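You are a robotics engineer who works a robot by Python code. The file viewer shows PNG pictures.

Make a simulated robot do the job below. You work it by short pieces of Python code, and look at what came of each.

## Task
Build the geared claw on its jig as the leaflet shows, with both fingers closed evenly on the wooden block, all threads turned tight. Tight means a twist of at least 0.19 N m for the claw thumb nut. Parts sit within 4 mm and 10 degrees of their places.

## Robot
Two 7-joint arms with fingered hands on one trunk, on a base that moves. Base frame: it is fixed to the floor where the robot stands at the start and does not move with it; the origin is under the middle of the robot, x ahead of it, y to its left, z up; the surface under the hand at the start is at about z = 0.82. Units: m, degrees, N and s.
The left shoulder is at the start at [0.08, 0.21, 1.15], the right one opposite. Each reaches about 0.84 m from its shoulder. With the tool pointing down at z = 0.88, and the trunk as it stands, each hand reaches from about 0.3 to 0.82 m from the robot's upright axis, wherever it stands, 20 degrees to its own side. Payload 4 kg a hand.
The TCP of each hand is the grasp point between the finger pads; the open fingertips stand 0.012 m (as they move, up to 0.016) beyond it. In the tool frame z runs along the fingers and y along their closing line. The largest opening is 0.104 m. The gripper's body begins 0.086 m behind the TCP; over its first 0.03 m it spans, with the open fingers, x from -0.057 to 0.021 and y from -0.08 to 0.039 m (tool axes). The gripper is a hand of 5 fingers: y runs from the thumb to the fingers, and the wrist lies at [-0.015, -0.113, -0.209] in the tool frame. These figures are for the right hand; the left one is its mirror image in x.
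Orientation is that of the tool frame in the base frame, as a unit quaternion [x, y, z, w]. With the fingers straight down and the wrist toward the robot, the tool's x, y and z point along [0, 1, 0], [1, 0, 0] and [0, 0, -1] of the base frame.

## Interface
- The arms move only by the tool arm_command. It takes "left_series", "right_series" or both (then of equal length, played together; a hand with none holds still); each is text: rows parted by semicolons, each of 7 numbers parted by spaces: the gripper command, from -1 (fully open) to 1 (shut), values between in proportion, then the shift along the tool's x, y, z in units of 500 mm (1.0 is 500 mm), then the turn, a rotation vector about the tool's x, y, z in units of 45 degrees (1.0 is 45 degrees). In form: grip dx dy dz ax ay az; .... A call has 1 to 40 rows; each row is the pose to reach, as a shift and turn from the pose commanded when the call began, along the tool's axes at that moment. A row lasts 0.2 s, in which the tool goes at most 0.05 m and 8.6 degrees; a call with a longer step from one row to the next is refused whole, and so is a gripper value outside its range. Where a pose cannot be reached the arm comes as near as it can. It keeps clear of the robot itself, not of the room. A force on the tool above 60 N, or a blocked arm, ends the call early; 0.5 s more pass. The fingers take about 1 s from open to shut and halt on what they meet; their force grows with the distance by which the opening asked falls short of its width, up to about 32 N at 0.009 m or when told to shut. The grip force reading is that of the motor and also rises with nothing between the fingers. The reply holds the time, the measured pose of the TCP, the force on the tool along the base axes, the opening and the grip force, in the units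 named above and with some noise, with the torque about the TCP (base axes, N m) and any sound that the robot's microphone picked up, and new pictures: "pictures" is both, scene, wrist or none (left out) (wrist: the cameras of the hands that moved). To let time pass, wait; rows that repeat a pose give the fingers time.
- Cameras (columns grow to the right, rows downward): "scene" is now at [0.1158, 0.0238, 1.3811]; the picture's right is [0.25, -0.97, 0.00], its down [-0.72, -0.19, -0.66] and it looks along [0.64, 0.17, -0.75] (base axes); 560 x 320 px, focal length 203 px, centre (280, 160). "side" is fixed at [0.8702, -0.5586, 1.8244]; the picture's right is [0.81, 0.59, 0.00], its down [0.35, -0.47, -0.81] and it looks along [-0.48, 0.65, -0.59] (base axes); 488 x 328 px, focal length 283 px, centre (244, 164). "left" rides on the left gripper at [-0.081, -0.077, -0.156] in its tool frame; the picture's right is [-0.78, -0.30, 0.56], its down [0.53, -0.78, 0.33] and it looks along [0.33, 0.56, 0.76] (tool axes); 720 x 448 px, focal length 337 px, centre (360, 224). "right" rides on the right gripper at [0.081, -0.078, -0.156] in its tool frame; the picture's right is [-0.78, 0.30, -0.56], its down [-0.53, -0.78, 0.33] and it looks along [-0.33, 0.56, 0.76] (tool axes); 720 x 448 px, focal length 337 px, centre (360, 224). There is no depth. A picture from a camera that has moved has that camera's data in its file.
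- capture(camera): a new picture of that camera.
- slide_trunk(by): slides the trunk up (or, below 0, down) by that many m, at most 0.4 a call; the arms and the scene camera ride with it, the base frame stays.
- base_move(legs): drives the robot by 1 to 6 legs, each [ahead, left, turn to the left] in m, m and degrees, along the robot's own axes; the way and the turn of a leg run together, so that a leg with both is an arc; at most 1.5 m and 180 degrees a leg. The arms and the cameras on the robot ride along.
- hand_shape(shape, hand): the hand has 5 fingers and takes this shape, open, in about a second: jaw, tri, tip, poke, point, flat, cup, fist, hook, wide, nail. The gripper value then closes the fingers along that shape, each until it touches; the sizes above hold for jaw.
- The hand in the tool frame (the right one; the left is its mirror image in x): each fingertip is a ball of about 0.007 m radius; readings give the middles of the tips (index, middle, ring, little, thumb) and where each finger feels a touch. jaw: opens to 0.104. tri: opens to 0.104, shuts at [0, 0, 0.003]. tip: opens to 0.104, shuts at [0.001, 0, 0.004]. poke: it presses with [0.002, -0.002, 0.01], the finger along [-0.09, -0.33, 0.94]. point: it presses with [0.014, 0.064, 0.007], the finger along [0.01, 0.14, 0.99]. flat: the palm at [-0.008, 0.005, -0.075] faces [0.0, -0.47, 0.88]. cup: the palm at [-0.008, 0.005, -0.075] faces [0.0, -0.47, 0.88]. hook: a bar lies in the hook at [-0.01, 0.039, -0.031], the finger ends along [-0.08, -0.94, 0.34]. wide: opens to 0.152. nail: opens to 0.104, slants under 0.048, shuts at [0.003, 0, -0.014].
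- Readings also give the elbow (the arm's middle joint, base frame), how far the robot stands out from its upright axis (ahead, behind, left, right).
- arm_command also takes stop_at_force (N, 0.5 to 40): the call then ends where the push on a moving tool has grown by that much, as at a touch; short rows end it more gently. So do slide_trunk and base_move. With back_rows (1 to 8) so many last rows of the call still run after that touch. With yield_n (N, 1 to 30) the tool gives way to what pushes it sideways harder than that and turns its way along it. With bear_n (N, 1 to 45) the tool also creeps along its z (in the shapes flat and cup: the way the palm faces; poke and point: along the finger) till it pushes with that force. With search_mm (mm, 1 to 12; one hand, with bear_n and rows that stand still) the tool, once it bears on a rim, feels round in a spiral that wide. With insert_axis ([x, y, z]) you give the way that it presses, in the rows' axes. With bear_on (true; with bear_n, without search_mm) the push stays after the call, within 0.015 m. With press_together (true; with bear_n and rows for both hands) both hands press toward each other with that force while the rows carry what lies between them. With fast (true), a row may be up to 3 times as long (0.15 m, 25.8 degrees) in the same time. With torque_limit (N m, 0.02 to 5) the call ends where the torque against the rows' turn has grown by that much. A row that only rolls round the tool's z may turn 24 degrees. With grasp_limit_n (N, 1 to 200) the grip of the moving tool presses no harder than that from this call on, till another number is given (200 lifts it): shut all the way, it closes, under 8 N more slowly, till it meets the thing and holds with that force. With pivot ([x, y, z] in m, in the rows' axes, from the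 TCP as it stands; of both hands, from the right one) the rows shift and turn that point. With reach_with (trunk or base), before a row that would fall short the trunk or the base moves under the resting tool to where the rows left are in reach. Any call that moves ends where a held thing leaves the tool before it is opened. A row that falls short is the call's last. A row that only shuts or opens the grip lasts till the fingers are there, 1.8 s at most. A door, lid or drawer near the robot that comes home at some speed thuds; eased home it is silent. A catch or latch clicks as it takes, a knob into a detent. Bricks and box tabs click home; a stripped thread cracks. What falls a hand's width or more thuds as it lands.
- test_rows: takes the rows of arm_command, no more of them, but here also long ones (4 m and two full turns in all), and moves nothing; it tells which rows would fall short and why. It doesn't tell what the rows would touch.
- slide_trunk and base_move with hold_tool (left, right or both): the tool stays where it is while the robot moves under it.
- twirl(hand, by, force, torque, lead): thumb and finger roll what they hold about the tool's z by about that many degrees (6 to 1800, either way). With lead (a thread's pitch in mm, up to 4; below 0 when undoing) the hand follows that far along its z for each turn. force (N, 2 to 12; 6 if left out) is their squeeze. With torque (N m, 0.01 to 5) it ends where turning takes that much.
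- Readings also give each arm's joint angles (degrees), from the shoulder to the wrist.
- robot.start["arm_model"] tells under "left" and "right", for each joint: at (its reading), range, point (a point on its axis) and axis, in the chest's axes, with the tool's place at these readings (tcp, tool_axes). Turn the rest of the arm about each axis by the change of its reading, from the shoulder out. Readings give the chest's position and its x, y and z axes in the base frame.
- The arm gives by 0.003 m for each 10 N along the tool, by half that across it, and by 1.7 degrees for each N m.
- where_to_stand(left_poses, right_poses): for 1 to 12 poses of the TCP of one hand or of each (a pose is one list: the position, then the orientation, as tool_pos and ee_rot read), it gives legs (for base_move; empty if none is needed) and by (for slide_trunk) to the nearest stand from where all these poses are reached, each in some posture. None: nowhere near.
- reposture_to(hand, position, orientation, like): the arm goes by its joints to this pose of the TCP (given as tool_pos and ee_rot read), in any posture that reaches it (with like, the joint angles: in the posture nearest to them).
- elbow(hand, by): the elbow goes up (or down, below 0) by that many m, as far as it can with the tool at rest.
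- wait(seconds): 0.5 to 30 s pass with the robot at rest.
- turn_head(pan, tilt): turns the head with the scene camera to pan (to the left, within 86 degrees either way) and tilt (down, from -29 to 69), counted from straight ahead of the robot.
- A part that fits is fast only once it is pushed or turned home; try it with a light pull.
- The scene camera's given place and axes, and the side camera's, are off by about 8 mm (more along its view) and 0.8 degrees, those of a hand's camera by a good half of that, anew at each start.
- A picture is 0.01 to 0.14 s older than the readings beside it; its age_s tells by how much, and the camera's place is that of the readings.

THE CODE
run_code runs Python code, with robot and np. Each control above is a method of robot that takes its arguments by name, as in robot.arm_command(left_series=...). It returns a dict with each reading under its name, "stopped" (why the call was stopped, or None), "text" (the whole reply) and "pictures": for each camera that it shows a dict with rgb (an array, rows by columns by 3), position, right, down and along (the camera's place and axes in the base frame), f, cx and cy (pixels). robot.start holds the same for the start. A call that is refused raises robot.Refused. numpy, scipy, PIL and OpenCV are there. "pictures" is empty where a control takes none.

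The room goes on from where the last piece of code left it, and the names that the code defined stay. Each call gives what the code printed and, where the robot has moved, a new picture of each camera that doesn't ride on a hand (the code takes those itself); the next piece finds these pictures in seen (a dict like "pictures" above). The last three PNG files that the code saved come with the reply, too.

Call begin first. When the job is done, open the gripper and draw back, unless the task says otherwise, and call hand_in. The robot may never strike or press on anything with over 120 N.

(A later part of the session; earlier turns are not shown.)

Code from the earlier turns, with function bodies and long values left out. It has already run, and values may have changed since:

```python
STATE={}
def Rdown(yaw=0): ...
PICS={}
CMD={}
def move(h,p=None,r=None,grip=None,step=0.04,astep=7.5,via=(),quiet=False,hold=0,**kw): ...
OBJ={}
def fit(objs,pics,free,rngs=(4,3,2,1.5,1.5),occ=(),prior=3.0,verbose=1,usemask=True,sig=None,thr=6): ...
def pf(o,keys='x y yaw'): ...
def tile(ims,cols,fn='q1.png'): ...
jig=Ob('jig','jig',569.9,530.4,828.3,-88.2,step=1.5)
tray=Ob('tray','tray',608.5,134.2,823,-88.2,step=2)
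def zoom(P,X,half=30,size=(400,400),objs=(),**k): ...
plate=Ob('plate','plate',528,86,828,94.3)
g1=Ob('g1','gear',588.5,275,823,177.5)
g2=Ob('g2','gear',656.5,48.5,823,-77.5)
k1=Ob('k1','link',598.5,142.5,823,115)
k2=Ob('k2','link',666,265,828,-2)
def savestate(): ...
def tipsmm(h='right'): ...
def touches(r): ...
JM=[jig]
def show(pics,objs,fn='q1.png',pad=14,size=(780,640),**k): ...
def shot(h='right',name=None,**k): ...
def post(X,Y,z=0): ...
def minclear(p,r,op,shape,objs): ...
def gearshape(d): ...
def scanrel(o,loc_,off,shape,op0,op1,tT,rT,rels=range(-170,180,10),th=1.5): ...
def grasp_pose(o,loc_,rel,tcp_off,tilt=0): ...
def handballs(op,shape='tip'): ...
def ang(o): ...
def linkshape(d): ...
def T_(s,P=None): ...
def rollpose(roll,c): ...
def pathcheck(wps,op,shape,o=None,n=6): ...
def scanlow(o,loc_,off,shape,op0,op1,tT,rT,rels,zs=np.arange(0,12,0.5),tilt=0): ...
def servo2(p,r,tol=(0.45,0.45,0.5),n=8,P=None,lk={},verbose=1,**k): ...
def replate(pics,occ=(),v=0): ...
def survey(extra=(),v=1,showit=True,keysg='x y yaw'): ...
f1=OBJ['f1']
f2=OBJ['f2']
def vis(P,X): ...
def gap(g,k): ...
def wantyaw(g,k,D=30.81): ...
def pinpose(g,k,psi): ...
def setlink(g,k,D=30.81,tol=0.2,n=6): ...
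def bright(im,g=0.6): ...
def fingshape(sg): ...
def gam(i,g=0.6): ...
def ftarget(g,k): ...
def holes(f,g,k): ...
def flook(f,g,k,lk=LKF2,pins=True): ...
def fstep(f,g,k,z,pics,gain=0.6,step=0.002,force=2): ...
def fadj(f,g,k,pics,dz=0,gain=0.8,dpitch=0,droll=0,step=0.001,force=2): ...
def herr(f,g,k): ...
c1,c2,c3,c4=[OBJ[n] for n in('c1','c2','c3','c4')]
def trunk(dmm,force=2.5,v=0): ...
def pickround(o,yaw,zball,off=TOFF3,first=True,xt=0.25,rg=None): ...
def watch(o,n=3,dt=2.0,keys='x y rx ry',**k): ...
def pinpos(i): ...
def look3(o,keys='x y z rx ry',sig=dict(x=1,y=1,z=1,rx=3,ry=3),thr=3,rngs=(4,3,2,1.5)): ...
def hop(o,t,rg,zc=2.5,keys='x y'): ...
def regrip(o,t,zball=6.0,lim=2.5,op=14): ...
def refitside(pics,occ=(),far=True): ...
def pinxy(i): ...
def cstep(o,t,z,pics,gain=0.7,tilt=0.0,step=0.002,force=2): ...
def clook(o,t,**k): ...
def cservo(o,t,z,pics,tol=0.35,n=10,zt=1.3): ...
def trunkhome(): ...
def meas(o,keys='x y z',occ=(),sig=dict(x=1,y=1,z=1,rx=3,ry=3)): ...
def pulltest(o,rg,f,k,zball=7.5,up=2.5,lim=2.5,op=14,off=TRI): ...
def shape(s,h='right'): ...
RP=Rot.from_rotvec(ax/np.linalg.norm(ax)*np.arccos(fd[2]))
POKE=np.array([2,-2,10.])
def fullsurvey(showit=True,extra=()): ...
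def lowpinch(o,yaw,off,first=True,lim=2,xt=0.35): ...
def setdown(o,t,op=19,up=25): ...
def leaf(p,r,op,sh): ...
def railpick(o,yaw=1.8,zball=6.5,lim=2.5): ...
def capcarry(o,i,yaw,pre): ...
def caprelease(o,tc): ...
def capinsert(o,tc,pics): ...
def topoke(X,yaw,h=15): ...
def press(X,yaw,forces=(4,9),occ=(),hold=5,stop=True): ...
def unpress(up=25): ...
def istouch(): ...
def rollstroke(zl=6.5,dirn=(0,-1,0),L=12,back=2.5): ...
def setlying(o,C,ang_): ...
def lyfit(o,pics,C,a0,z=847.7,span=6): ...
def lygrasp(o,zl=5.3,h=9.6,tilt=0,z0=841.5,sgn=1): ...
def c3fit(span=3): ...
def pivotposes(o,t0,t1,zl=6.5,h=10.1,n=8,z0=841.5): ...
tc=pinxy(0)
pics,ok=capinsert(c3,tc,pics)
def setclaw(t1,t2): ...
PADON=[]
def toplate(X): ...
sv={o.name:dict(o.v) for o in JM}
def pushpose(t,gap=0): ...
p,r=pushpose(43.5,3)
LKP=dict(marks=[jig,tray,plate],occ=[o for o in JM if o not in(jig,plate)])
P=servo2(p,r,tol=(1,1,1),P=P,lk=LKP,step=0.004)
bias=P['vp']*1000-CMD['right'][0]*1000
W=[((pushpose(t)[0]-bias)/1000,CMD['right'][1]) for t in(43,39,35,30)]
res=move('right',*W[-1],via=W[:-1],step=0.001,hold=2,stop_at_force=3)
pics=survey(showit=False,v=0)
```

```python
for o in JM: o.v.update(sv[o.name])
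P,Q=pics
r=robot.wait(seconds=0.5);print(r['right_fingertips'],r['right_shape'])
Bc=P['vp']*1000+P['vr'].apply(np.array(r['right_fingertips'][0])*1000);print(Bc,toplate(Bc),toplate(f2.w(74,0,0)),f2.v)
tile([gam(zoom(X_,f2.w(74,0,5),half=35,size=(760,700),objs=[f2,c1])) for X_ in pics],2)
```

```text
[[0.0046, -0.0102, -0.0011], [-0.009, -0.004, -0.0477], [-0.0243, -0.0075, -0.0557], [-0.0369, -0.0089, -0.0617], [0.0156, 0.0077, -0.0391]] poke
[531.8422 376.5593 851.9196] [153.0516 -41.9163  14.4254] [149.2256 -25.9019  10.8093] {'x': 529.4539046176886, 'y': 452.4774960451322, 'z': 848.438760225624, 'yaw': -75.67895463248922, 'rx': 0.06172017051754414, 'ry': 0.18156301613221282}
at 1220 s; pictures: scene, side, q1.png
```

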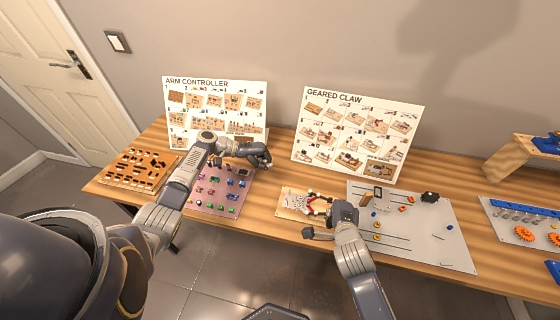

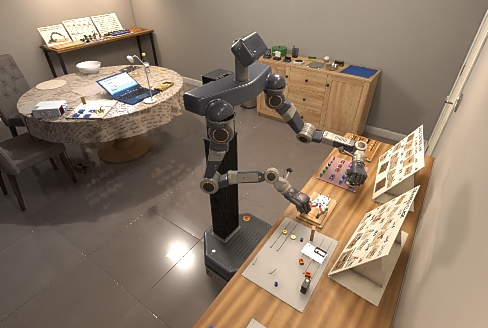

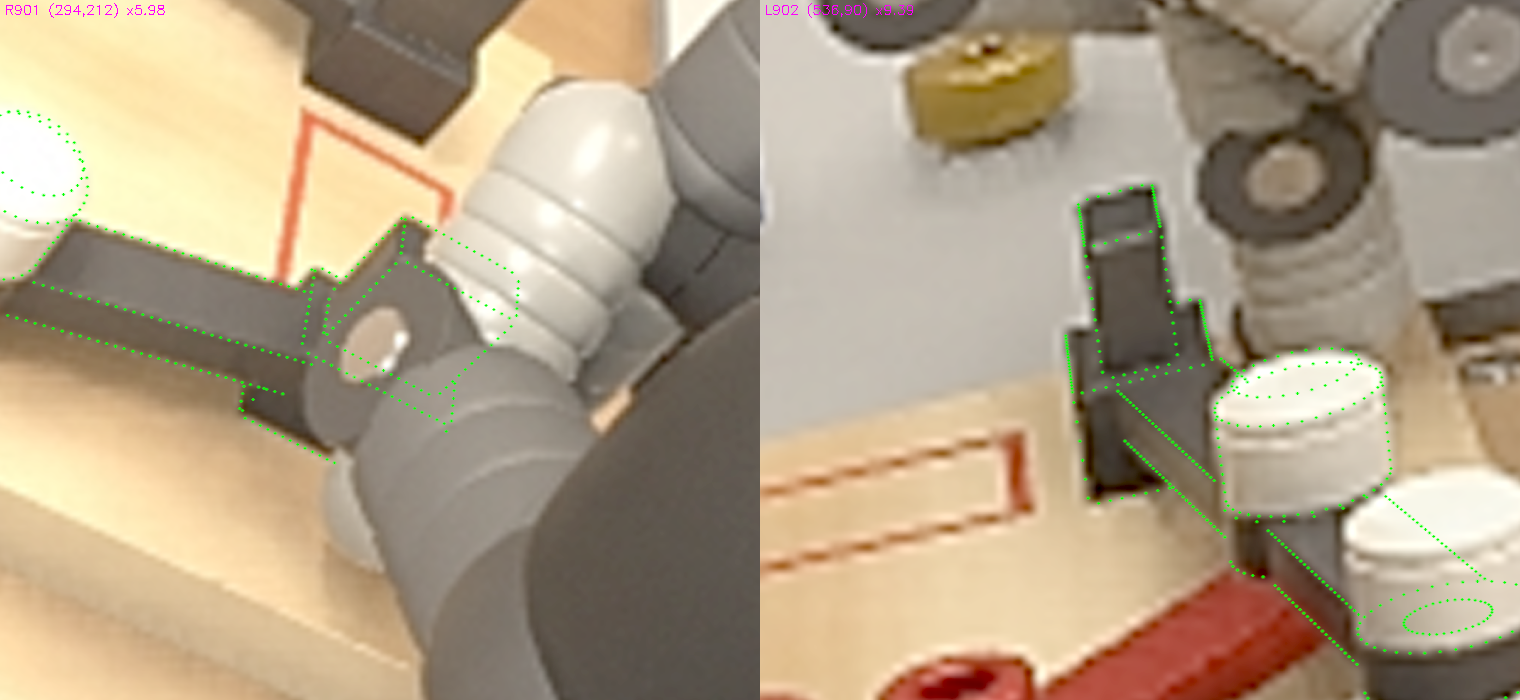

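```python
ns=[n for n in PICS if n[0]=='R' and n[1:].isdigit()][-5:];print(ns)
ims=[]
for n in ns+['R591']:
    P_=PICS[n];X_=P_['vp']*1000;ims.append(zoom(P_,X_+P_['vr'].apply([0,0,-10]),half=45,size=(500,500)))
tile(ims,3)
print(r['text'])
```

```text
['R896', 'R898', 'R899', 'R900', 'R901']
clock: 1219.5
left_tool_pos: [0.6546, 0.6162, 0.8887]
left_ee_rot: [0.926, 0.229, -0.072, 0.292]
left_force: [0.0, -1.3, -0.1]
left_mean force: [-0.04, 0.04, -0.47]
left_ft_torque: [-0.01, -0.02, 0.0]
left_opening: 0.0001
left_grasp_force: 0.1
left_shape: fist
left_fingertips: [[-0.006, -0.0051, -0.0584], [0.0092, -0.0068, -0.0573], [0.0246, -0.0105, -0.062], [0.0371, -0.0096, -0.067], [-0.0193, 0.018, -0.0186]]
left_joint angles: [38.4, 43.9, -40.2, 47.1, 96.9, -80.3, -76.2]
left_elbow: [0.3167, 0.786, 1.0119]
right_tool_pos: [0.5424, 0.3715, 0.854]
right_ee_rot: [0.695, 0.697, 0.151, 0.086]
right_force: [0.4, -0.4, 0.9]
right_mean force: [-0.22, -0.4, -0.01]
right_ft_torque: [0.01, 0.03, 0.03]
right_opening: 0.0
right_grasp_force: 0.0
right_shape: poke
right_fingertips: [[0.0046, -0.0102, -0.0011], [-0.009, -0.004, -0.0477], [-0.0243, -0.0075, -0.0557], [-0.0369, -0.0089, -0.0617], [0.0156, 0.0077, -0.0391]]
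right_joint angles: [-37.4, -9.2, 7.7, 108.0, -27.0, -48.4, 40.2]
right_elbow: [0.1097, 0.1921, 0.9443]
trunk travel left (down, up): [-0.616, 0.224]
robot x, y, heading: [0.0843, 0.4428, -0.7]
stands out: [0.633, 0.27, 0.44, 0.312]
chest position: [0.0888, 0.4447, 1.2378]
chest axes: [[0.9999, -0.0106, -0.0021], [0.0106, 0.9999, -0.0006], [0.0021, 0.0006, 1.0]]
head pan, tilt: [14.7, 48.4]
at 1220 s; pictures: q1.png
```

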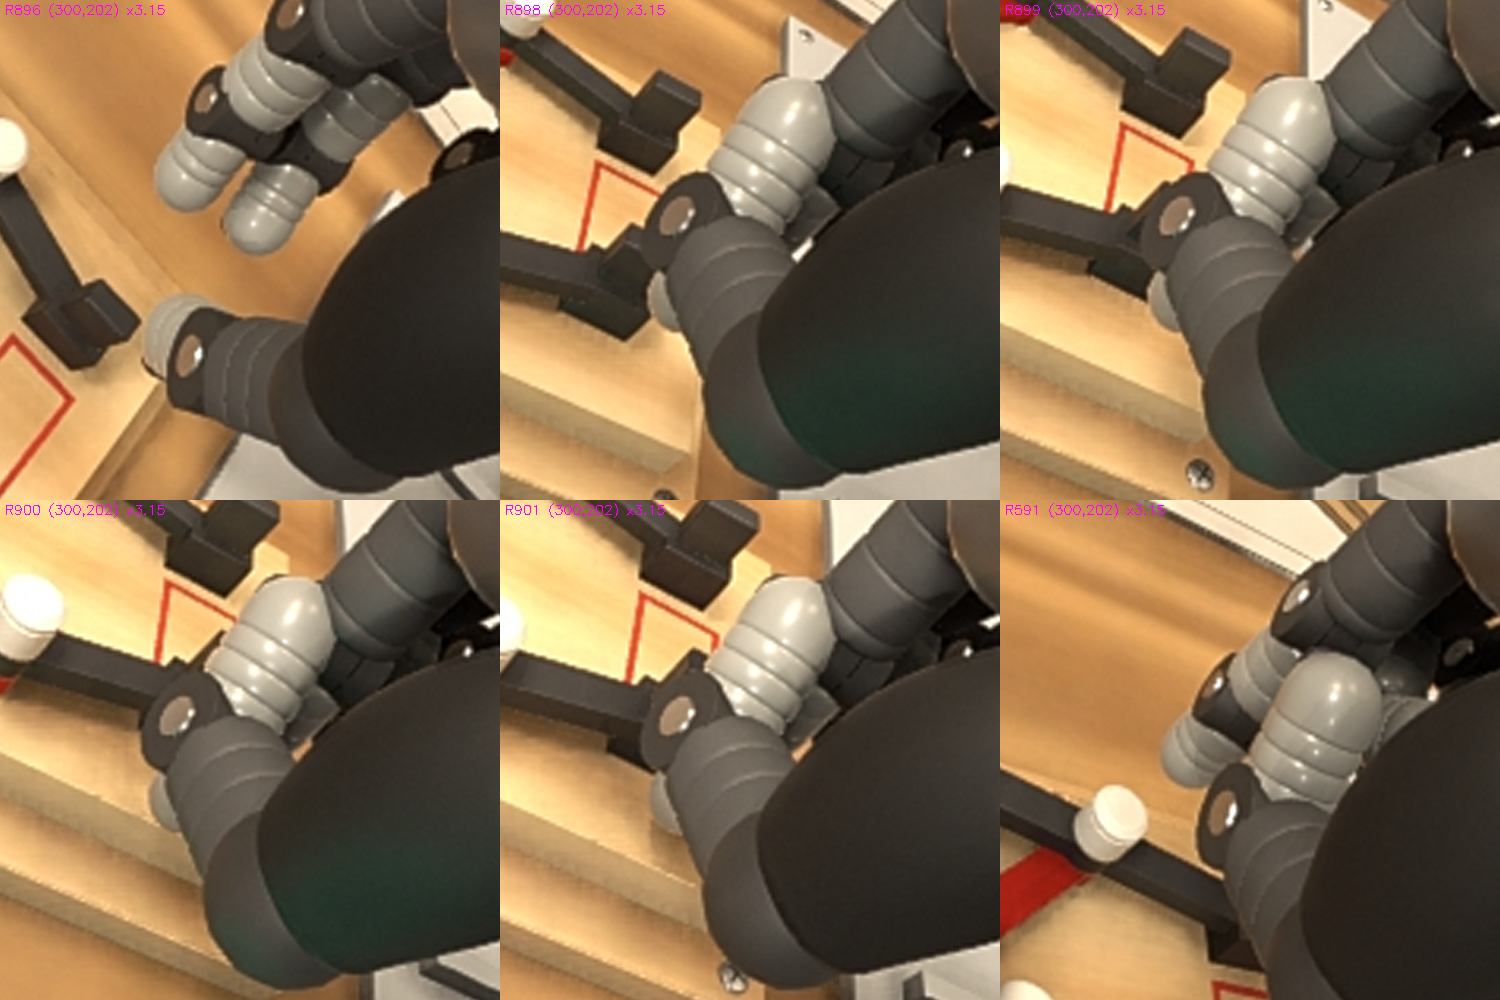

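```python
import inspect
move('right',CMD['right'][0]+[0,0,0.04],step=0.008,hold=1,quiet=True)
r=shape('tip');print(tipsmm(),touches(r))
r=shape('poke');print(tipsmm(),touches(r))
print(r['text'])
```

```text
[[1.3, 56.3, 3.1], [-9.0, -4.0, -47.7], [0.1, -55.9, 2.4]] []
[[1.9, 3.6, 3.2], [-9.0, -4.2, -41.9], [12.8, -0.4, -37.5]] []
clock: 1223.6
left_tool_pos: [0.6546, 0.6162, 0.8887]
left_ee_rot: [0.926, 0.229, -0.072, 0.292]
left_force: [0.7, 0.3, 0.3]
left_ft_torque: [0.04, -0.01, -0.01]
left_opening: 0.0001
left_grasp_force: 0.0
left_shape: fist
left_fingertips: [[-0.006, -0.0051, -0.0584], [0.0092, -0.0068, -0.0573], [0.0246, -0.0105, -0.062], [0.0371, -0.0096, -0.067], [-0.0193, 0.018, -0.0186]]
left_joint angles: [38.4, 43.9, -40.2, 47.2, 96.9, -80.3, -76.2]
left_elbow: [0.3167, 0.786, 1.0119]
right_tool_pos: [0.5425, 0.3707, 0.8943]
right_ee_rot: [0.695, 0.697, 0.152, 0.087]
right_force: [-0.1, 0.6, -0.4]
right_ft_torque: [0.02, 0.03, -0.01]
right_opening: 0.0001
right_grasp_force: 0.0
right_shape: poke
right_fingertips: [[0.0019, 0.0036, 0.0032], [-0.009, -0.0042, -0.0419], [-0.0246, -0.0071, -0.0499], [-0.0383, -0.0077, -0.0574], [0.0128, -0.0004, -0.0375]]
right_joint angles: [-37.1, -6.7, 7.9, 114.0, -23.9, -55.8, 34.9]
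right_elbow: [0.1173, 0.2031, 0.9437]
trunk travel left (down, up): [-0.616, 0.224]
robot x, y, heading: [0.0843, 0.4428, -0.7]
stands out: [0.633, 0.27, 0.44, 0.305]
chest position: [0.0888, 0.4447, 1.2378]
chest axes: [[0.9999, -0.0106, -0.0021], [0.0106, 0.9999, -0.0006], [0.0021, 0.0006, 1.0]]
head pan, tilt: [14.7, 48.4]
at 1224 s; pictures: scene, side
```

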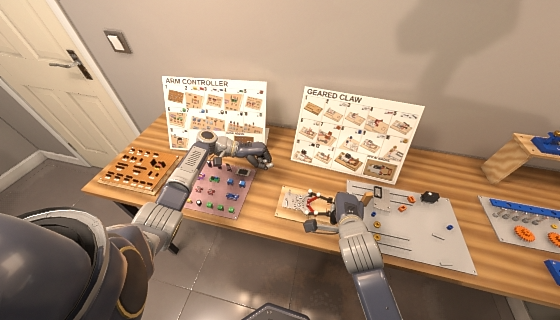

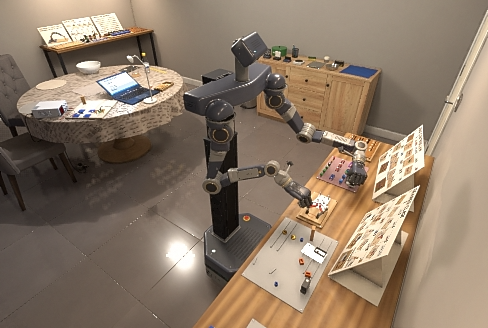

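```python
r=robot.wait(seconds=1.0);STATE.update({k_:v_ for k_,v_ in r.items() if k_.startswith(('left','right'))});print(tipsmm())
pics=fullsurvey()
for t in (43,35,26,17):
    p,rg=pushpose(t);print(t,np.round(p,1))
```

```text
[[2.1, 1.6, 2.9], [-8.9, -3.8, -47.1], [5.5, -3.8, -40.7]]
angles g1 -43.57 k1 -44.02 | g2 43.15 k2 42.66
pin gaps near 30.69 far 31.10
plate yaw -88.53 g1 z841.9(-0.0,-0.0) g2 z841.8(0.1,0.4) k1 z841.9(-0.8,-0.2) k2 z841.9(0.3,-0.6) f1 z848.1(-0.3,-1.1) f2 z848.4(0.2,-0.3) c2 z854.3(0.0,0.0) c4 z853.9(0.0,0.0) c1 z854.3(0.0,0.0) c3 z854.0(0.0,0.0)
43 [534.3 377.4 854.7]
35 [538.7 374.  854.7]
26 [544.2 370.9 854.7]
17 [550.1 368.8 854.7]
at 1225 s; pictures: scene, side, q1.png
```

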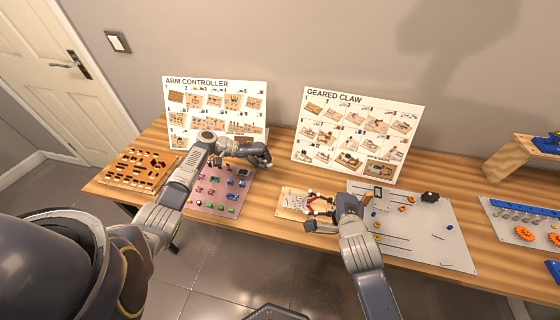

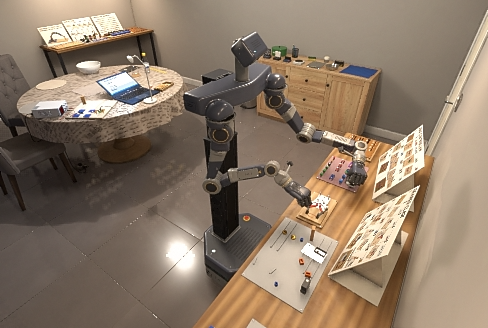

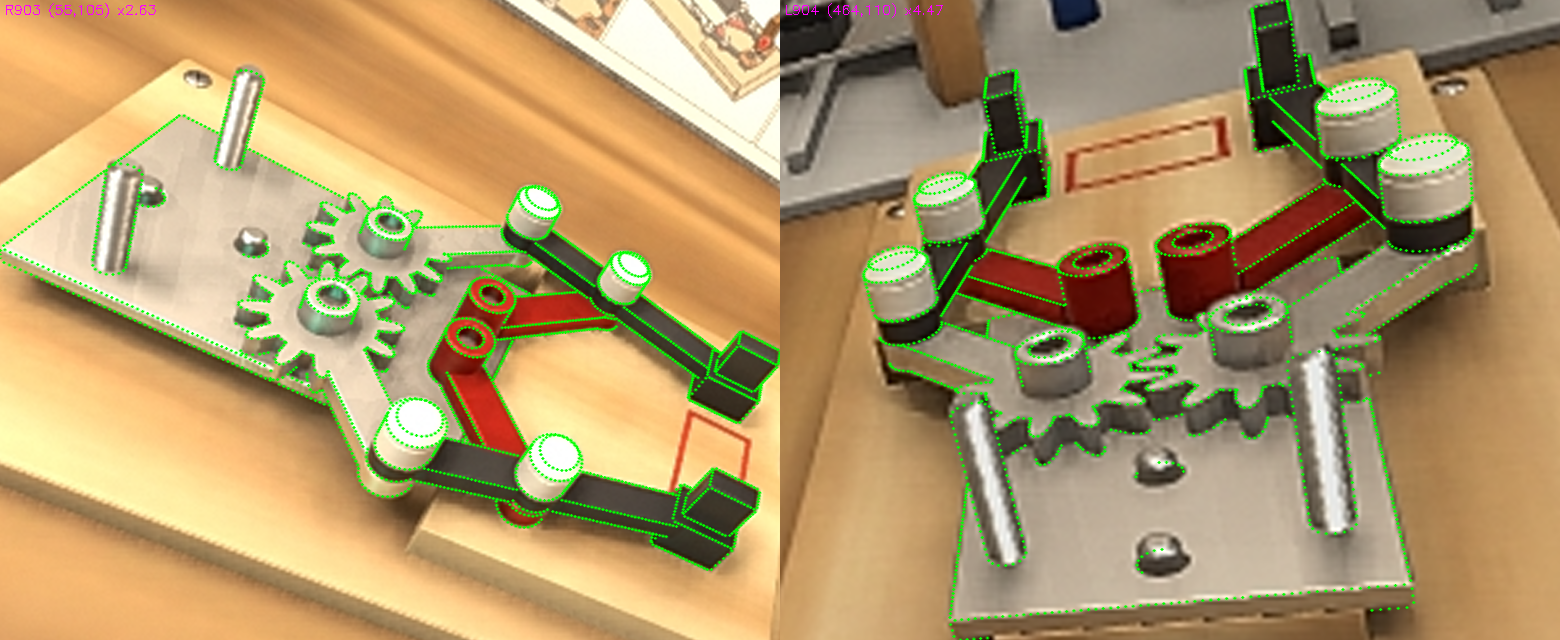

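```python
lk=dict(occ=[q for q in JM if q not in(jig,plate)],marks=[jig,tray,plate])
p,rg=pushpose(43.5,3)
move('right',(p+[0,0,22])/1000,rg,step=0.012,hold=1,quiet=True)
P=servo2(p+[0,0,16],rg,tol=(0.8,0.8,1.5),lk=lk,step=0.004)
move('right',CMD['right'][0]-[0,0,0.016],step=0.003,stop_at_force=2.5,hold=1,quiet=True)
P=shot(verbose=0,**lk);print(np.round(P['vp']*1000-p,2),tipsmm())
b=P['vp']*1000-CMD['right'][0]*1000
for t in (43,39,35,30):
    p,rg=pushpose(t);r=move('right',(p-b)/1000,CMD['right'][1],step=0.002,stop_at_force=3,hold=1,quiet=True);print(t,r['right_force'],touches(r),r.get('stopped'),tipsmm())
    if r.get('stopped'): break
setclaw(31,31)
pics=survey()
```

```text
servo2 1 err [-0.15  0.43  0.43] [-0.03 -0.09 -0.04] F [-0.1, 0.1, 0.2]
[ 0.67 -1.36  1.1 ] [[2.1, 1.6, 2.9], [-8.9, -3.8, -47.1], [5.5, -3.8, -40.7]]
43 [0.3, -0.2, 0.1] [] None [[2.1, 1.6, 2.9], [-8.9, -3.8, -47.1], [5.5, -3.8, -40.7]]
39 [0.4, 0.3, 0.7] [] None [[2.1, 1.6, 2.9], [-8.9, -3.8, -47.1], [5.5, -3.8, -40.7]]
35 [0.1, 0.7, -0.6] [] None [[2.1, 1.6, 2.9], [-8.9, -3.8, -47.1], [5.5, -3.8, -40.7]]
30 [0.1, -0.2, -0.3] [] None [[2.1, 1.6, 2.9], [-8.9, -3.8, -47.1], [5.5, -3.8, -40.7]]
n=757 med=0.27 | plate.x=569.97(0.04) plate.y=530.52(0.03) plate.yaw=-88.33(0.08)
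n=477 med=0.67 | g1.x=556.59(0.06) g1.y=482.12(0.06) g1.yaw=-119.96(0.20)
n=515 med=0.49 | g2.x=586.27(0.06) g2.y=483.41(0.07) g2.yaw=-59.00(0.23)
n=300 med=0.16 | k1.x=564.24(0.08) k1.y=452.84(0.07) k1.yaw=-124.90(0.24)
n=325 med=0.22 | k2.x=580.26(0.09) k2.y=452.96(0.08) k2.yaw=-45.87(0.29)
angles g1 -31.63 k1 -36.57 | g2 29.33 k2 42.46
pin gaps near 27.84 far 24.90
at 1231 s; pictures: scene, side, q1.png
```

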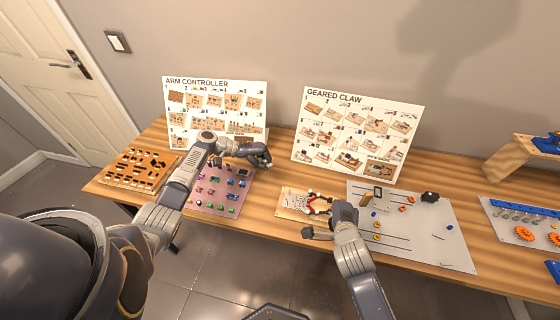

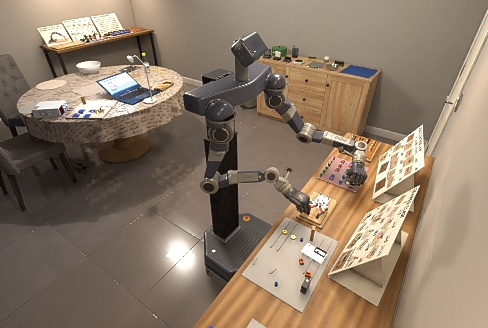

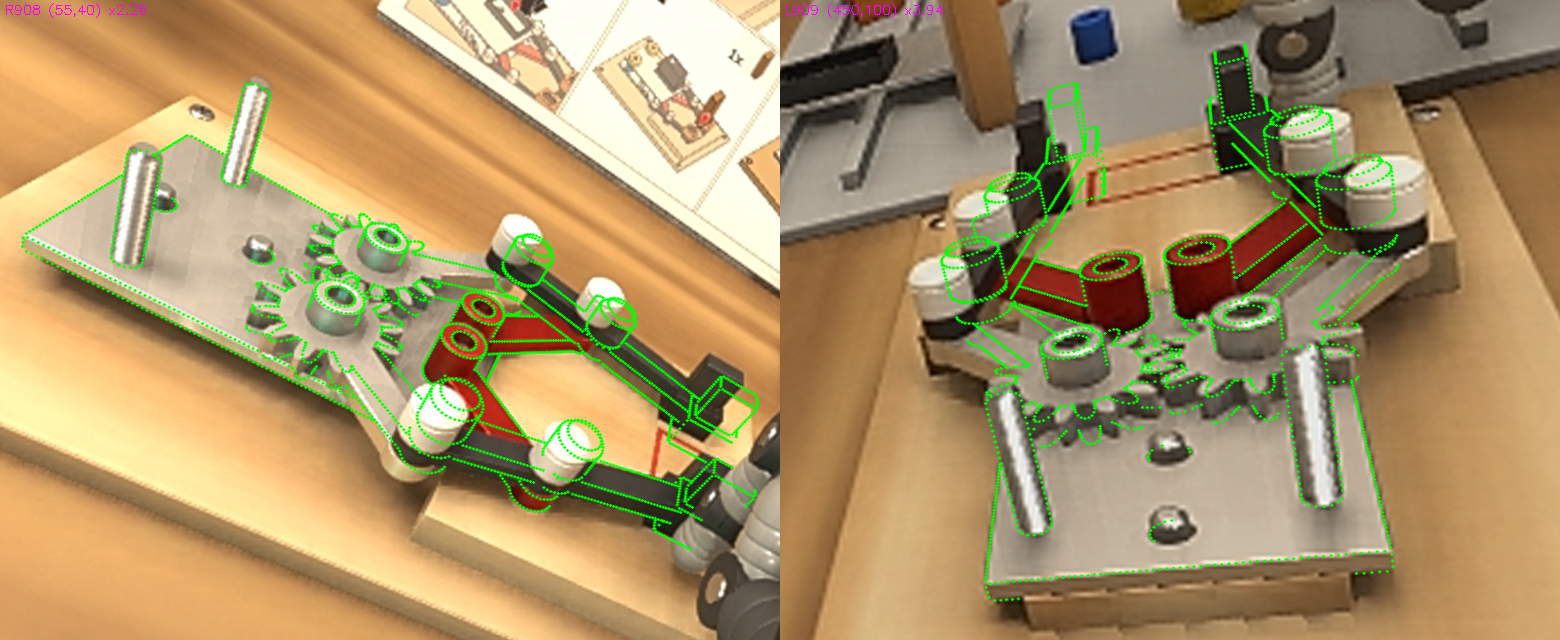

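```python
def clawfit(pics,t0s=(10,15,20,25,30,35,40,45),v=0):
    """fit the claw coarse-to-fine: each part's angle by scanning start values"""
    mv=[o for o in JM if o is not jig]
    for o,s,pv in((k1,-1,(78,-8)),(k2,1,(78,8)),(g1,-1,(48,-15)),(g2,1,(48,15))):
        best=None
        for t in t0s:
            a=post(*pv);o.v.update(x=a[0],y=a[1],yaw=plate.v['yaw']+s*t)
            res=fit([o],pics,pf(o,'x y yaw'),rngs=(3,2,1.5),thr=4,verbose=0,sig=dict(x=0.5,y=0.5))
            if res:
                sc=res[0]/(0.1+res[1])
                if v: print(o.name,t,round(ang(o),1),res[0],round(float(res[1]),2))
                if best is None or sc>best[0]: best=(sc,dict(o.v))
        o.v.update(best[1])
    follow()
def follow():
    for s,g,k,f,ca,cb in((-1,g1,k1,f2,c3,c1),(1,g2,k2,f1,c4,c2)):
        A=g.w(40,0,0);B=k.w(40,0,0);f.v.update(x=A[0],y=A[1],yaw=np.degrees(np.arctan2(*(B-A)[1::-1])))
        ca.v.update(x=A[0],y=A[1]);cb.v.update(x=B[0],y=B[1])
        for pd in PADON:
            if pd[1] is f: X=f.w(74.0,-0.22*s,0);pd[0].v.update(x=X[0],y=X[1],yaw=plate.v['yaw'])
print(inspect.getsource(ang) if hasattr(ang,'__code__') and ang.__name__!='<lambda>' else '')
clawfit(pics,t0s=(34,38,42,46),v=1)
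for o in (f1,f2): fit([o],pics,pf(o,'x y yaw'),occ=[q for q in JM if q is not o],thr=3,rngs=(5,3,2,1.5))
print([round(ang(o),1) for o in(g1,k1,g2,k2)],toplate(f2.w(74,0,0)),toplate(f1.w(74,0,0)))
show(pics,[q for q in JM if q is not jig],pad=0,usemask=True)
```

```text
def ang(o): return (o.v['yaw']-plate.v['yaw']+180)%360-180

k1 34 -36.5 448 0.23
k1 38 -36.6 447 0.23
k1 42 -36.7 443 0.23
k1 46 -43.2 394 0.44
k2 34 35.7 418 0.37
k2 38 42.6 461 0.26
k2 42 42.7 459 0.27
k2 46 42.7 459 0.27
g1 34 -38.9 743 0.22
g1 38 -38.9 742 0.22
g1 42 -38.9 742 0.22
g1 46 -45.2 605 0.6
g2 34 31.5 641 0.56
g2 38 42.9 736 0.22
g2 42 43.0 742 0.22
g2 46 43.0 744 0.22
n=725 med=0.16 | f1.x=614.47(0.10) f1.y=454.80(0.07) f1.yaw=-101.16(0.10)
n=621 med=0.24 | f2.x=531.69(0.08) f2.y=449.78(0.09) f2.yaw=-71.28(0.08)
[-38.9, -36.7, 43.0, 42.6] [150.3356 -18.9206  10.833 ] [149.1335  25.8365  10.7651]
at 1231 s; pictures: q1.png
```

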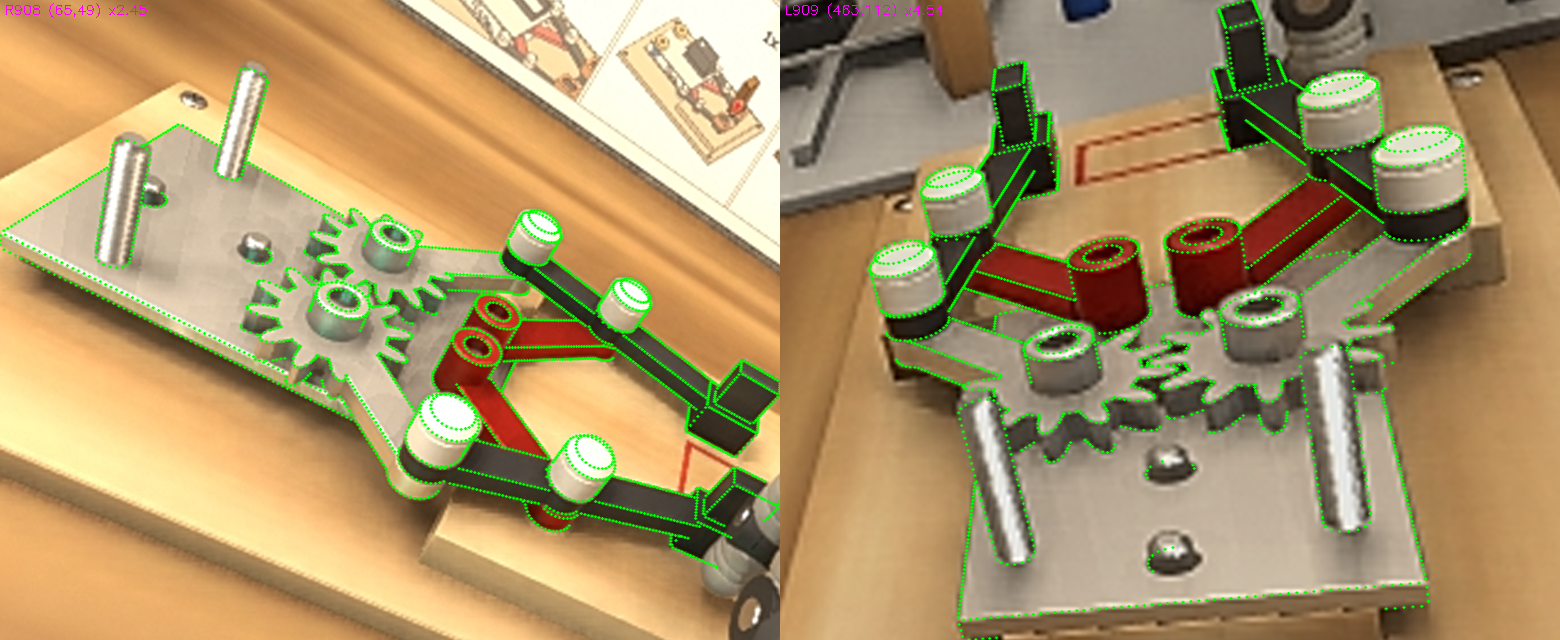

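```python
for t in (26,22,18,14):
    p,rg=pushpose(t);p=p+[0,1.5,0]
    r=move('right',(p-b)/1000,CMD['right'][1],step=0.002,stop_at_force=3,hold=1,quiet=True);print(t,r['right_force'],touches(r),r.get('stopped'),tipsmm())
    if r.get('stopped'): break
def twopics(extra=()):
    mv=[o for o in JM if o not in(jig,plate)]
    P=shot(occ=mv+list(extra),marks=[jig,tray,plate],verbose=0);Q=shot('left',marks=[jig,tray,plate],occ=mv+list(extra),verbose=0);return [P,Q]
setclaw(22,25)
pics=twopics()
def clawall(pics,t0s,v=0):
    clawfit(pics,t0s=t0s,v=v)
    for o in (f1,f2): fit([o],pics,pf(o,'x y yaw'),occ=[q for q in JM if q is not o],thr=3,rngs=(5,3,2,1.5),verbose=0)
    for o in (c1,c2,c3,c4): fit([o],pics,pf(o,'x y z'),occ=[q for q in JM if q is not o],thr=3,rngs=(3,2,1.5),verbose=0)
    print('g1 k1 g2 k2',[round(ang(o),1) for o in(g1,k1,g2,k2)],'tips',np.round(toplate(f2.w(74,0,0)),1),np.round(toplate(f1.w(74,0,0)),1),'caps z',[round(o.v['z'],2) for o in(c1,c2,c3,c4)])
    show(pics,[q for q in JM if q is not jig],pad=0,usemask=True)
clawall(pics,(14,18,22,26,30,34))
```

```text
26 [-0.4, -0.5, -0.4] [] None [[2.1, 1.6, 2.9], [-8.9, -3.8, -47.1], [5.5, -3.8, -40.7]]
22 [0.9, -0.1, 0.0] ['right_touch: [[0.0049, 0.008, 0.0035], -, -, -, -]'] None [[1.9, -0.9, 3.0], [-8.9, -3.8, -47.1], [5.5, -3.8, -40.7]]
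18 [-0.4, 0.7, 0.3] ['right_touch: [[0.0056, 0.0082, 0.0039], -, -, -, -]'] None [[1.9, -0.9, 3.0], [-8.9, -3.8, -47.1], [5.5, -3.8, -40.7]]
14 [0.2, 0.2, -0.6] [] None [[1.9, -0.9, 3.0], [-8.9, -3.8, -47.1], [5.5, -3.8, -40.7]]
g1 k1 g2 k2 [-26.4, -23.6, 34.3, 33.0] tips [154.1  -7.5  10.8] [152.   25.5  10.8] caps z [854.38, 854.41, 854.0, 854.0]
at 1234 s; pictures: scene, side, q1.png
```

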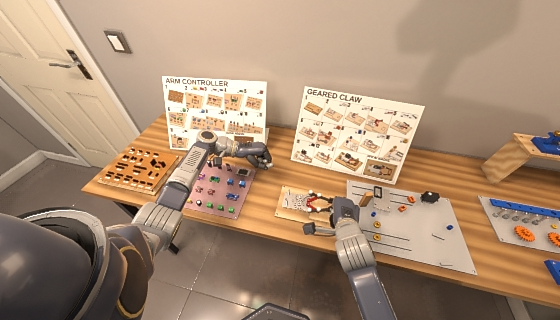

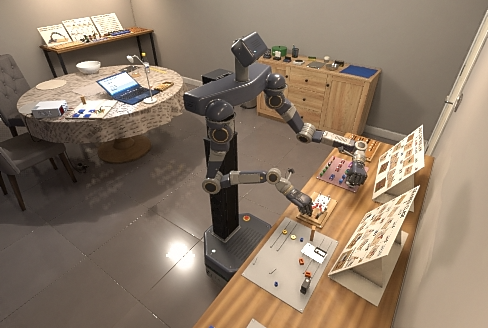

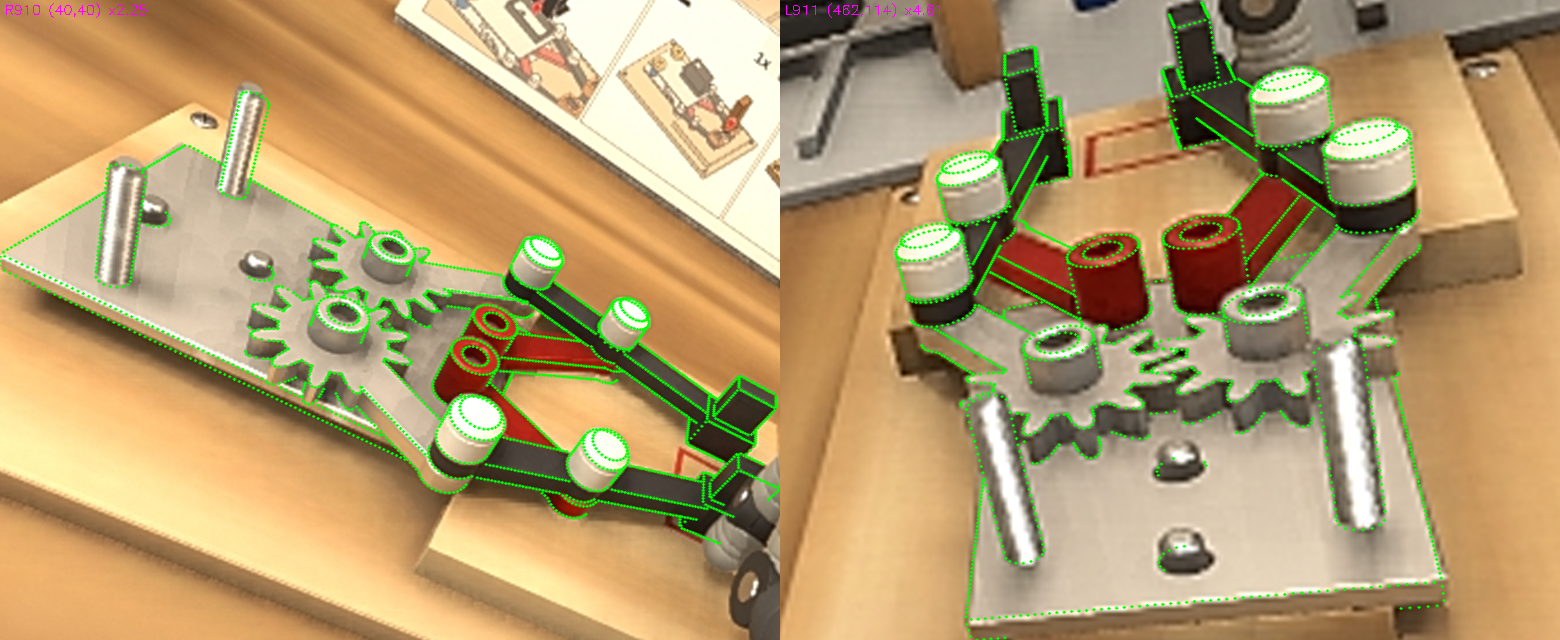

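```python
for i in range(3):
    r=move('right',CMD['right'][0]+[0.0024,-0.0006,0],step=0.002,stop_at_force=3,hold=1,quiet=True);print(r['right_force'],touches(r),r.get('stopped'),tipsmm())
    if r.get('stopped'): break
setclaw(18,26)
pics=twopics();clawall(pics,(14,18,22,26,30))
```

```text
[-0.6, -0.7, -0.1] ['right_touch: [[0.0054, 0.0082, 0.0038], -, -, -, -]'] None [[1.9, -0.9, 3.0], [-8.9, -3.8, -47.1], [5.5, -3.8, -40.7]]
[-0.1, -0.4, -0.1] [] None [[1.9, -0.9, 3.0], [-8.9, -3.8, -47.1], [5.5, -3.8, -40.7]]
[0.5, 0.3, 0.3] ['right_touch: [[0.0052, 0.0079, 0.0038], -, -, -, -]'] None [[1.9, -0.9, 3.0], [-8.9, -3.8, -47.1], [5.5, -3.8, -40.7]]
g1 k1 g2 k2 [-16.6, -16.8, 25.2, 28.9] tips [158.3  -6.6  10.8] [155.6  23.1  10.9] caps z [854.31, 854.37, 853.98, 853.99]
at 1237 s; pictures: scene, side, q1.png
```

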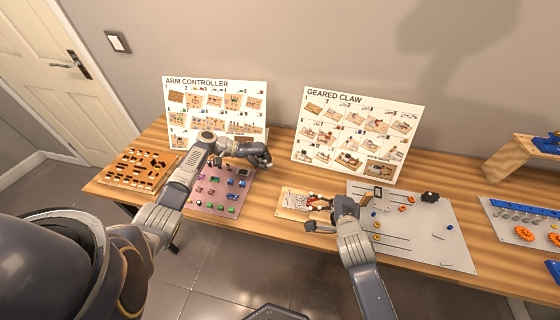

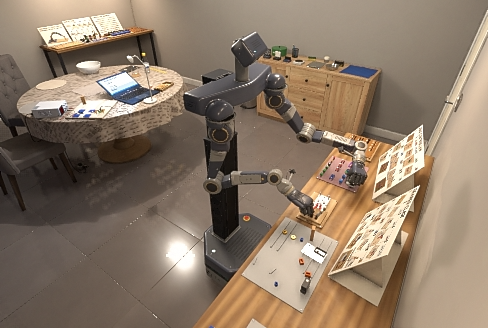

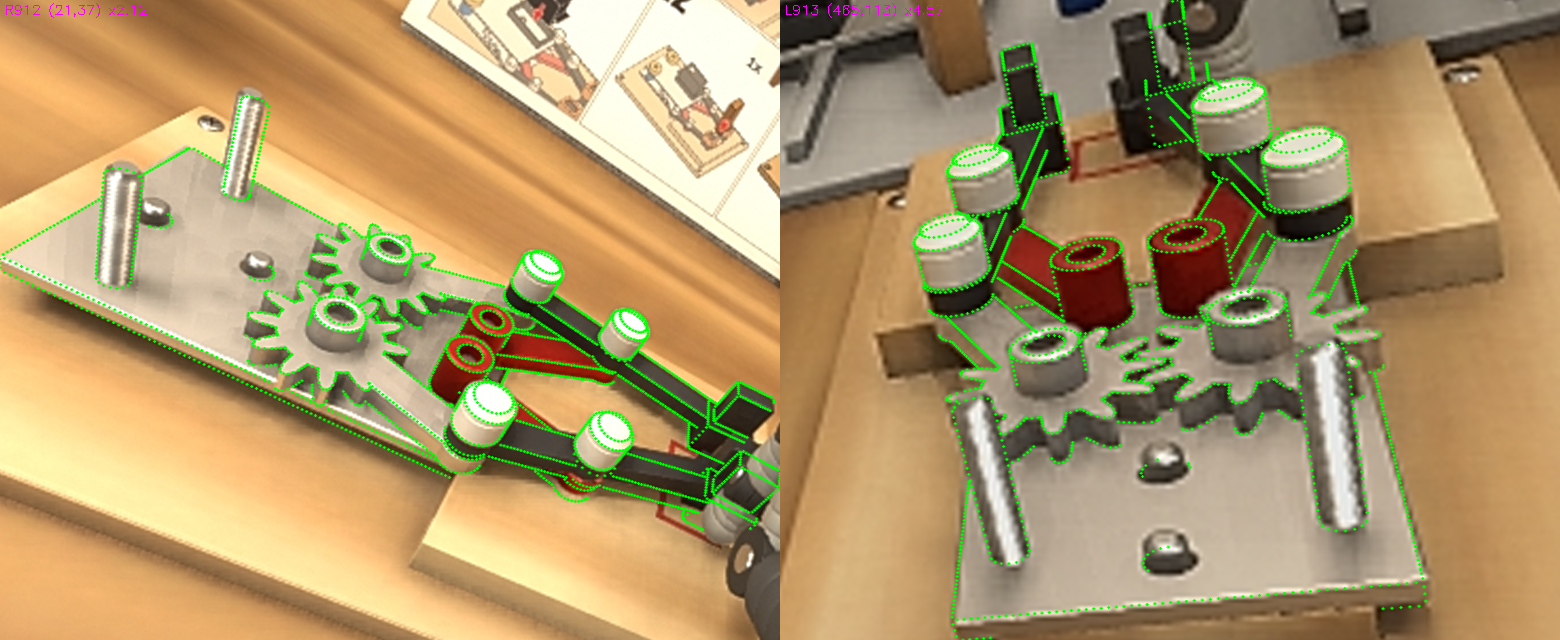

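```python
move('right',CMD['right'][0]+[-0.004,0,0],step=0.002,quiet=True)
move('right',CMD['right'][0]+[0,0,0.035],step=0.006,hold=1,quiet=True)
pics=twopics();clawall(pics,(10,13,16,22,26,30))
print(np.round(toplate(c3.w(0,0,0)),1),np.round(toplate(c4.w(0,0,0)),1))
for o in (c3,c4):
  for yw in (0,20,-20,45):
    rg=Rdown(yw)*RP;X=o.w(0,0,10.6);print(o.name,yw,minclear(X-rg.apply(POKE),rg,0,'poke',[q for q in OBJ.values() if q is not o]))
```

```text
g1 k1 g2 k2 [-16.4, -13.3, 25.0, 28.6] tips [156.2  -0.2  10.9] [155.7  23.   10.9] caps z [854.32, 854.39, 854.03, 854.0]
[ 86.7 -25.2  16.5] [82.6 32.9 16.5]
c3 0 (np.float64(3.5), 'g1:thumb')
c3 20 (np.float64(3.5), 'g1:thumb')
c3 -20 (np.float64(3.5), 'g1:thumb')
c3 45 (np.float64(3.6), 'g1:thumb')
c4 0 (np.float64(3.4), 'g2:thumb')
c4 20 (np.float64(3.3), 'g2:thumb')
c4 -20 (np.float64(3.4), 'g2:thumb')
c4 45 (np.float64(3.2), 'g2:thumb')
at 1239 s; pictures: scene, side, q1.png
```

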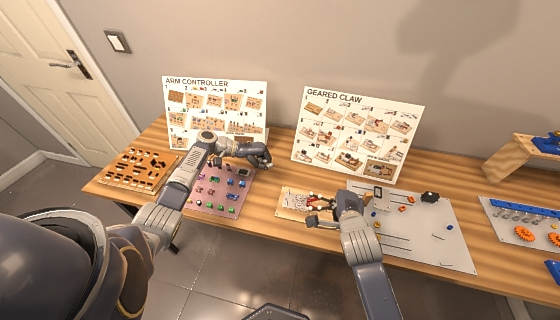

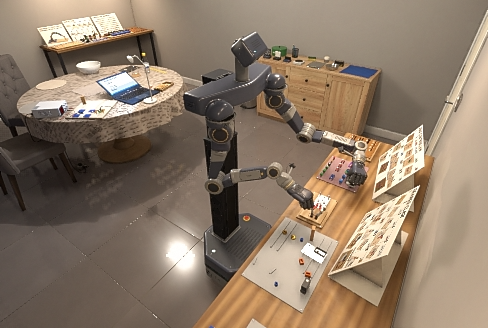

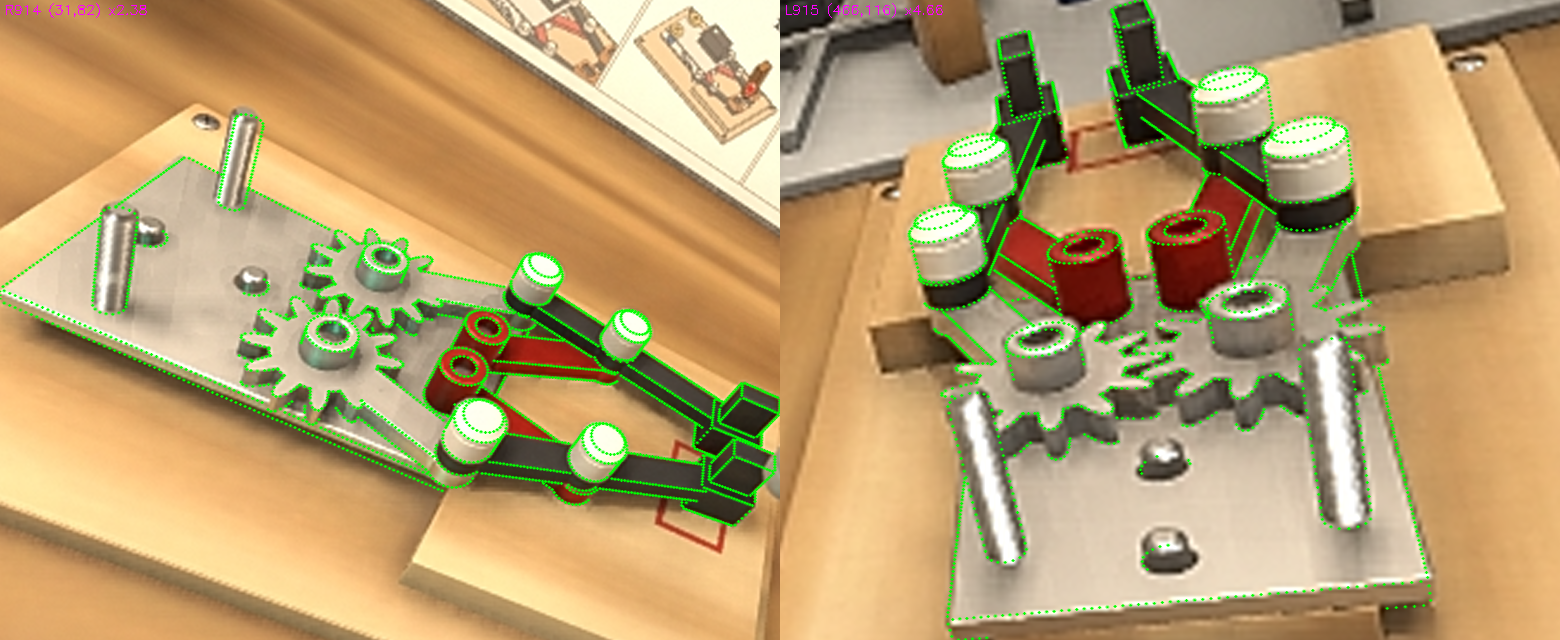

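```python
fit([plate],pics,pf(plate,'x y yaw'),occ=[o for o in JM if o not in(plate,jig)],thr=4,rngs=(3,2,1.5))
X=c3.w(0,0,10.6);topoke(X,0)
print(tipsmm())
outp,snap=press(X,0,forces=(4,9),occ=[c3])
print(snap)
tile([zoom(outp[-1][0],X,40,(780,640),objs=[c3,f2,g1]),zoom(outp[-1][1],X,40,(780,640),objs=[c3,f2,g1])],2)
```

```text
n=812 med=0.26 | plate.x=569.77(0.04) plate.y=530.98(0.04) plate.yaw=-86.85(0.06)
[[1.7, 0.8, 2.7], [-8.9, -3.8, -47.1], [5.5, -3.8, -40.7]]
servo2 4 err [ 0.4  -0.45 -0.12] [-0.06 -0.04  0.  ] F [-0.1, -0.5, -0.1]
F 4 -> [0.7, 0.2, 5.8] [0.47, 0.38, 3.17] tip [-0.6  -0.34 -2.6 ] ['right_touch: [[0.0026, 0.0, 0.0085], -, -, -, -]']
  >> heard: snap
F 9 -> [2.0, 1.6, 8.1] [0.92, 0.2, 7.73] tip [ 0.21 -0.36 -3.05] ['right_touch: [[0.0024, -0.0023, 0.0072], -, -, -, -]', 'heard: snap']
True
at 1249 s; pictures: scene, side, q1.png
```

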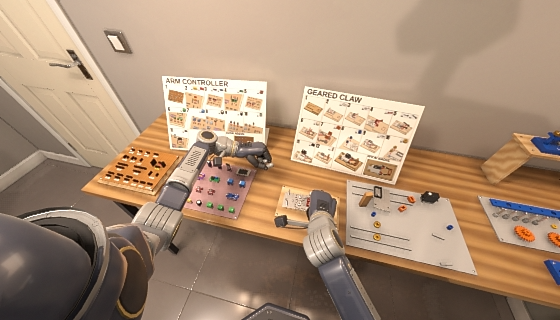

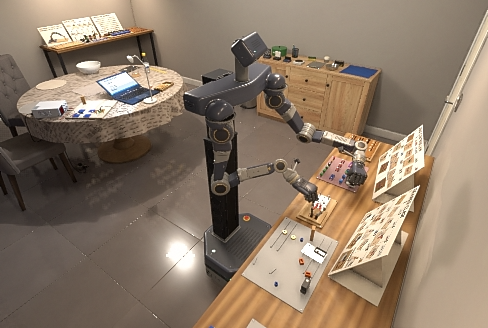

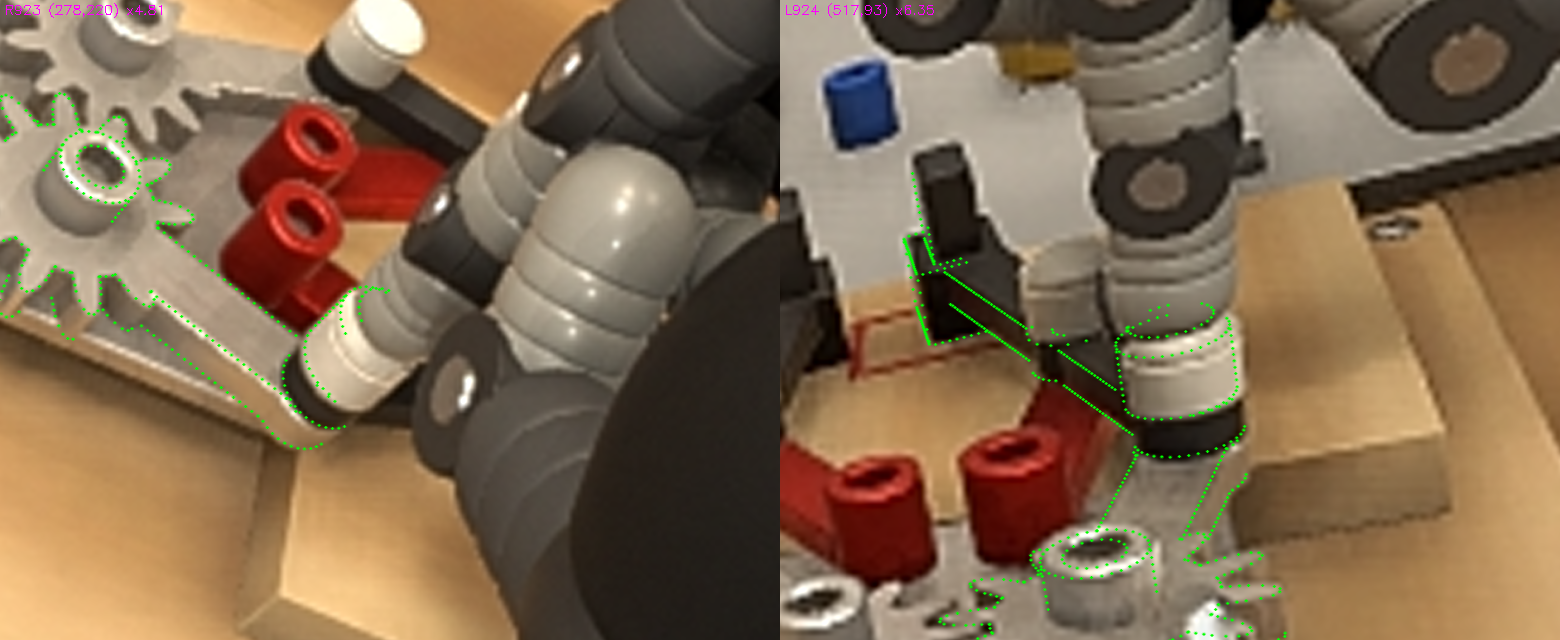

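```python
unpress(25)
pics=twopics();clawall(pics,(10,13,16,22,26,30))
fit([plate],pics,pf(plate,'x y yaw'),occ=[o for o in JM if o not in(plate,jig)],thr=4,rngs=(3,2,1.5))
rg=Rdown(0)*RP
def gpush(t,gap=0,z=853):
    a=g2.w(0,0,0);yw=np.radians(plate.v['yaw']+t);u=np.array([np.cos(yw),np.sin(yw),0]);n=np.array([-u[1],u[0],0])
    B=a+40*u+(6+7+gap)*n;B[2]=z;return B-rg.apply([2.0,1.0,3.0])
t0=ang(g2);print(t0)
for t,gp in((t0,3),(t0,0),(16,0)): print(np.round(gpush(t,gp),1),minclear(gpush(t,gp),rg,0,'poke',[q for q in OBJ.values() if q not in(g2,f1,c4)]),leaf(gpush(t,gp)+[0,0,30],rg,0,'poke'))
```

```text
g1 k1 g2 k2 [-20.0, -16.3, 23.7, 26.8] tips [156.3  -5.8  10.9] [157.   19.3  10.9] caps z [854.57, 854.41, 854.41, 854.03]
n=809 med=0.30 | plate.x=569.80(0.04) plate.y=530.88(0.04) plate.yaw=-86.86(0.07)
23.75310562777247
[617.8 453.7 855.3] (np.float64(2.7), 'k2:thumb') 148.2
[615.1 452.3 855.3] (np.float64(0.7), 'k2:thumb') 150.5
[610.8 448.6 855.3] (np.float64(-1.0), 'k2:thumb') 154.0
at 1251 s; pictures: scene, side, q1.png
```

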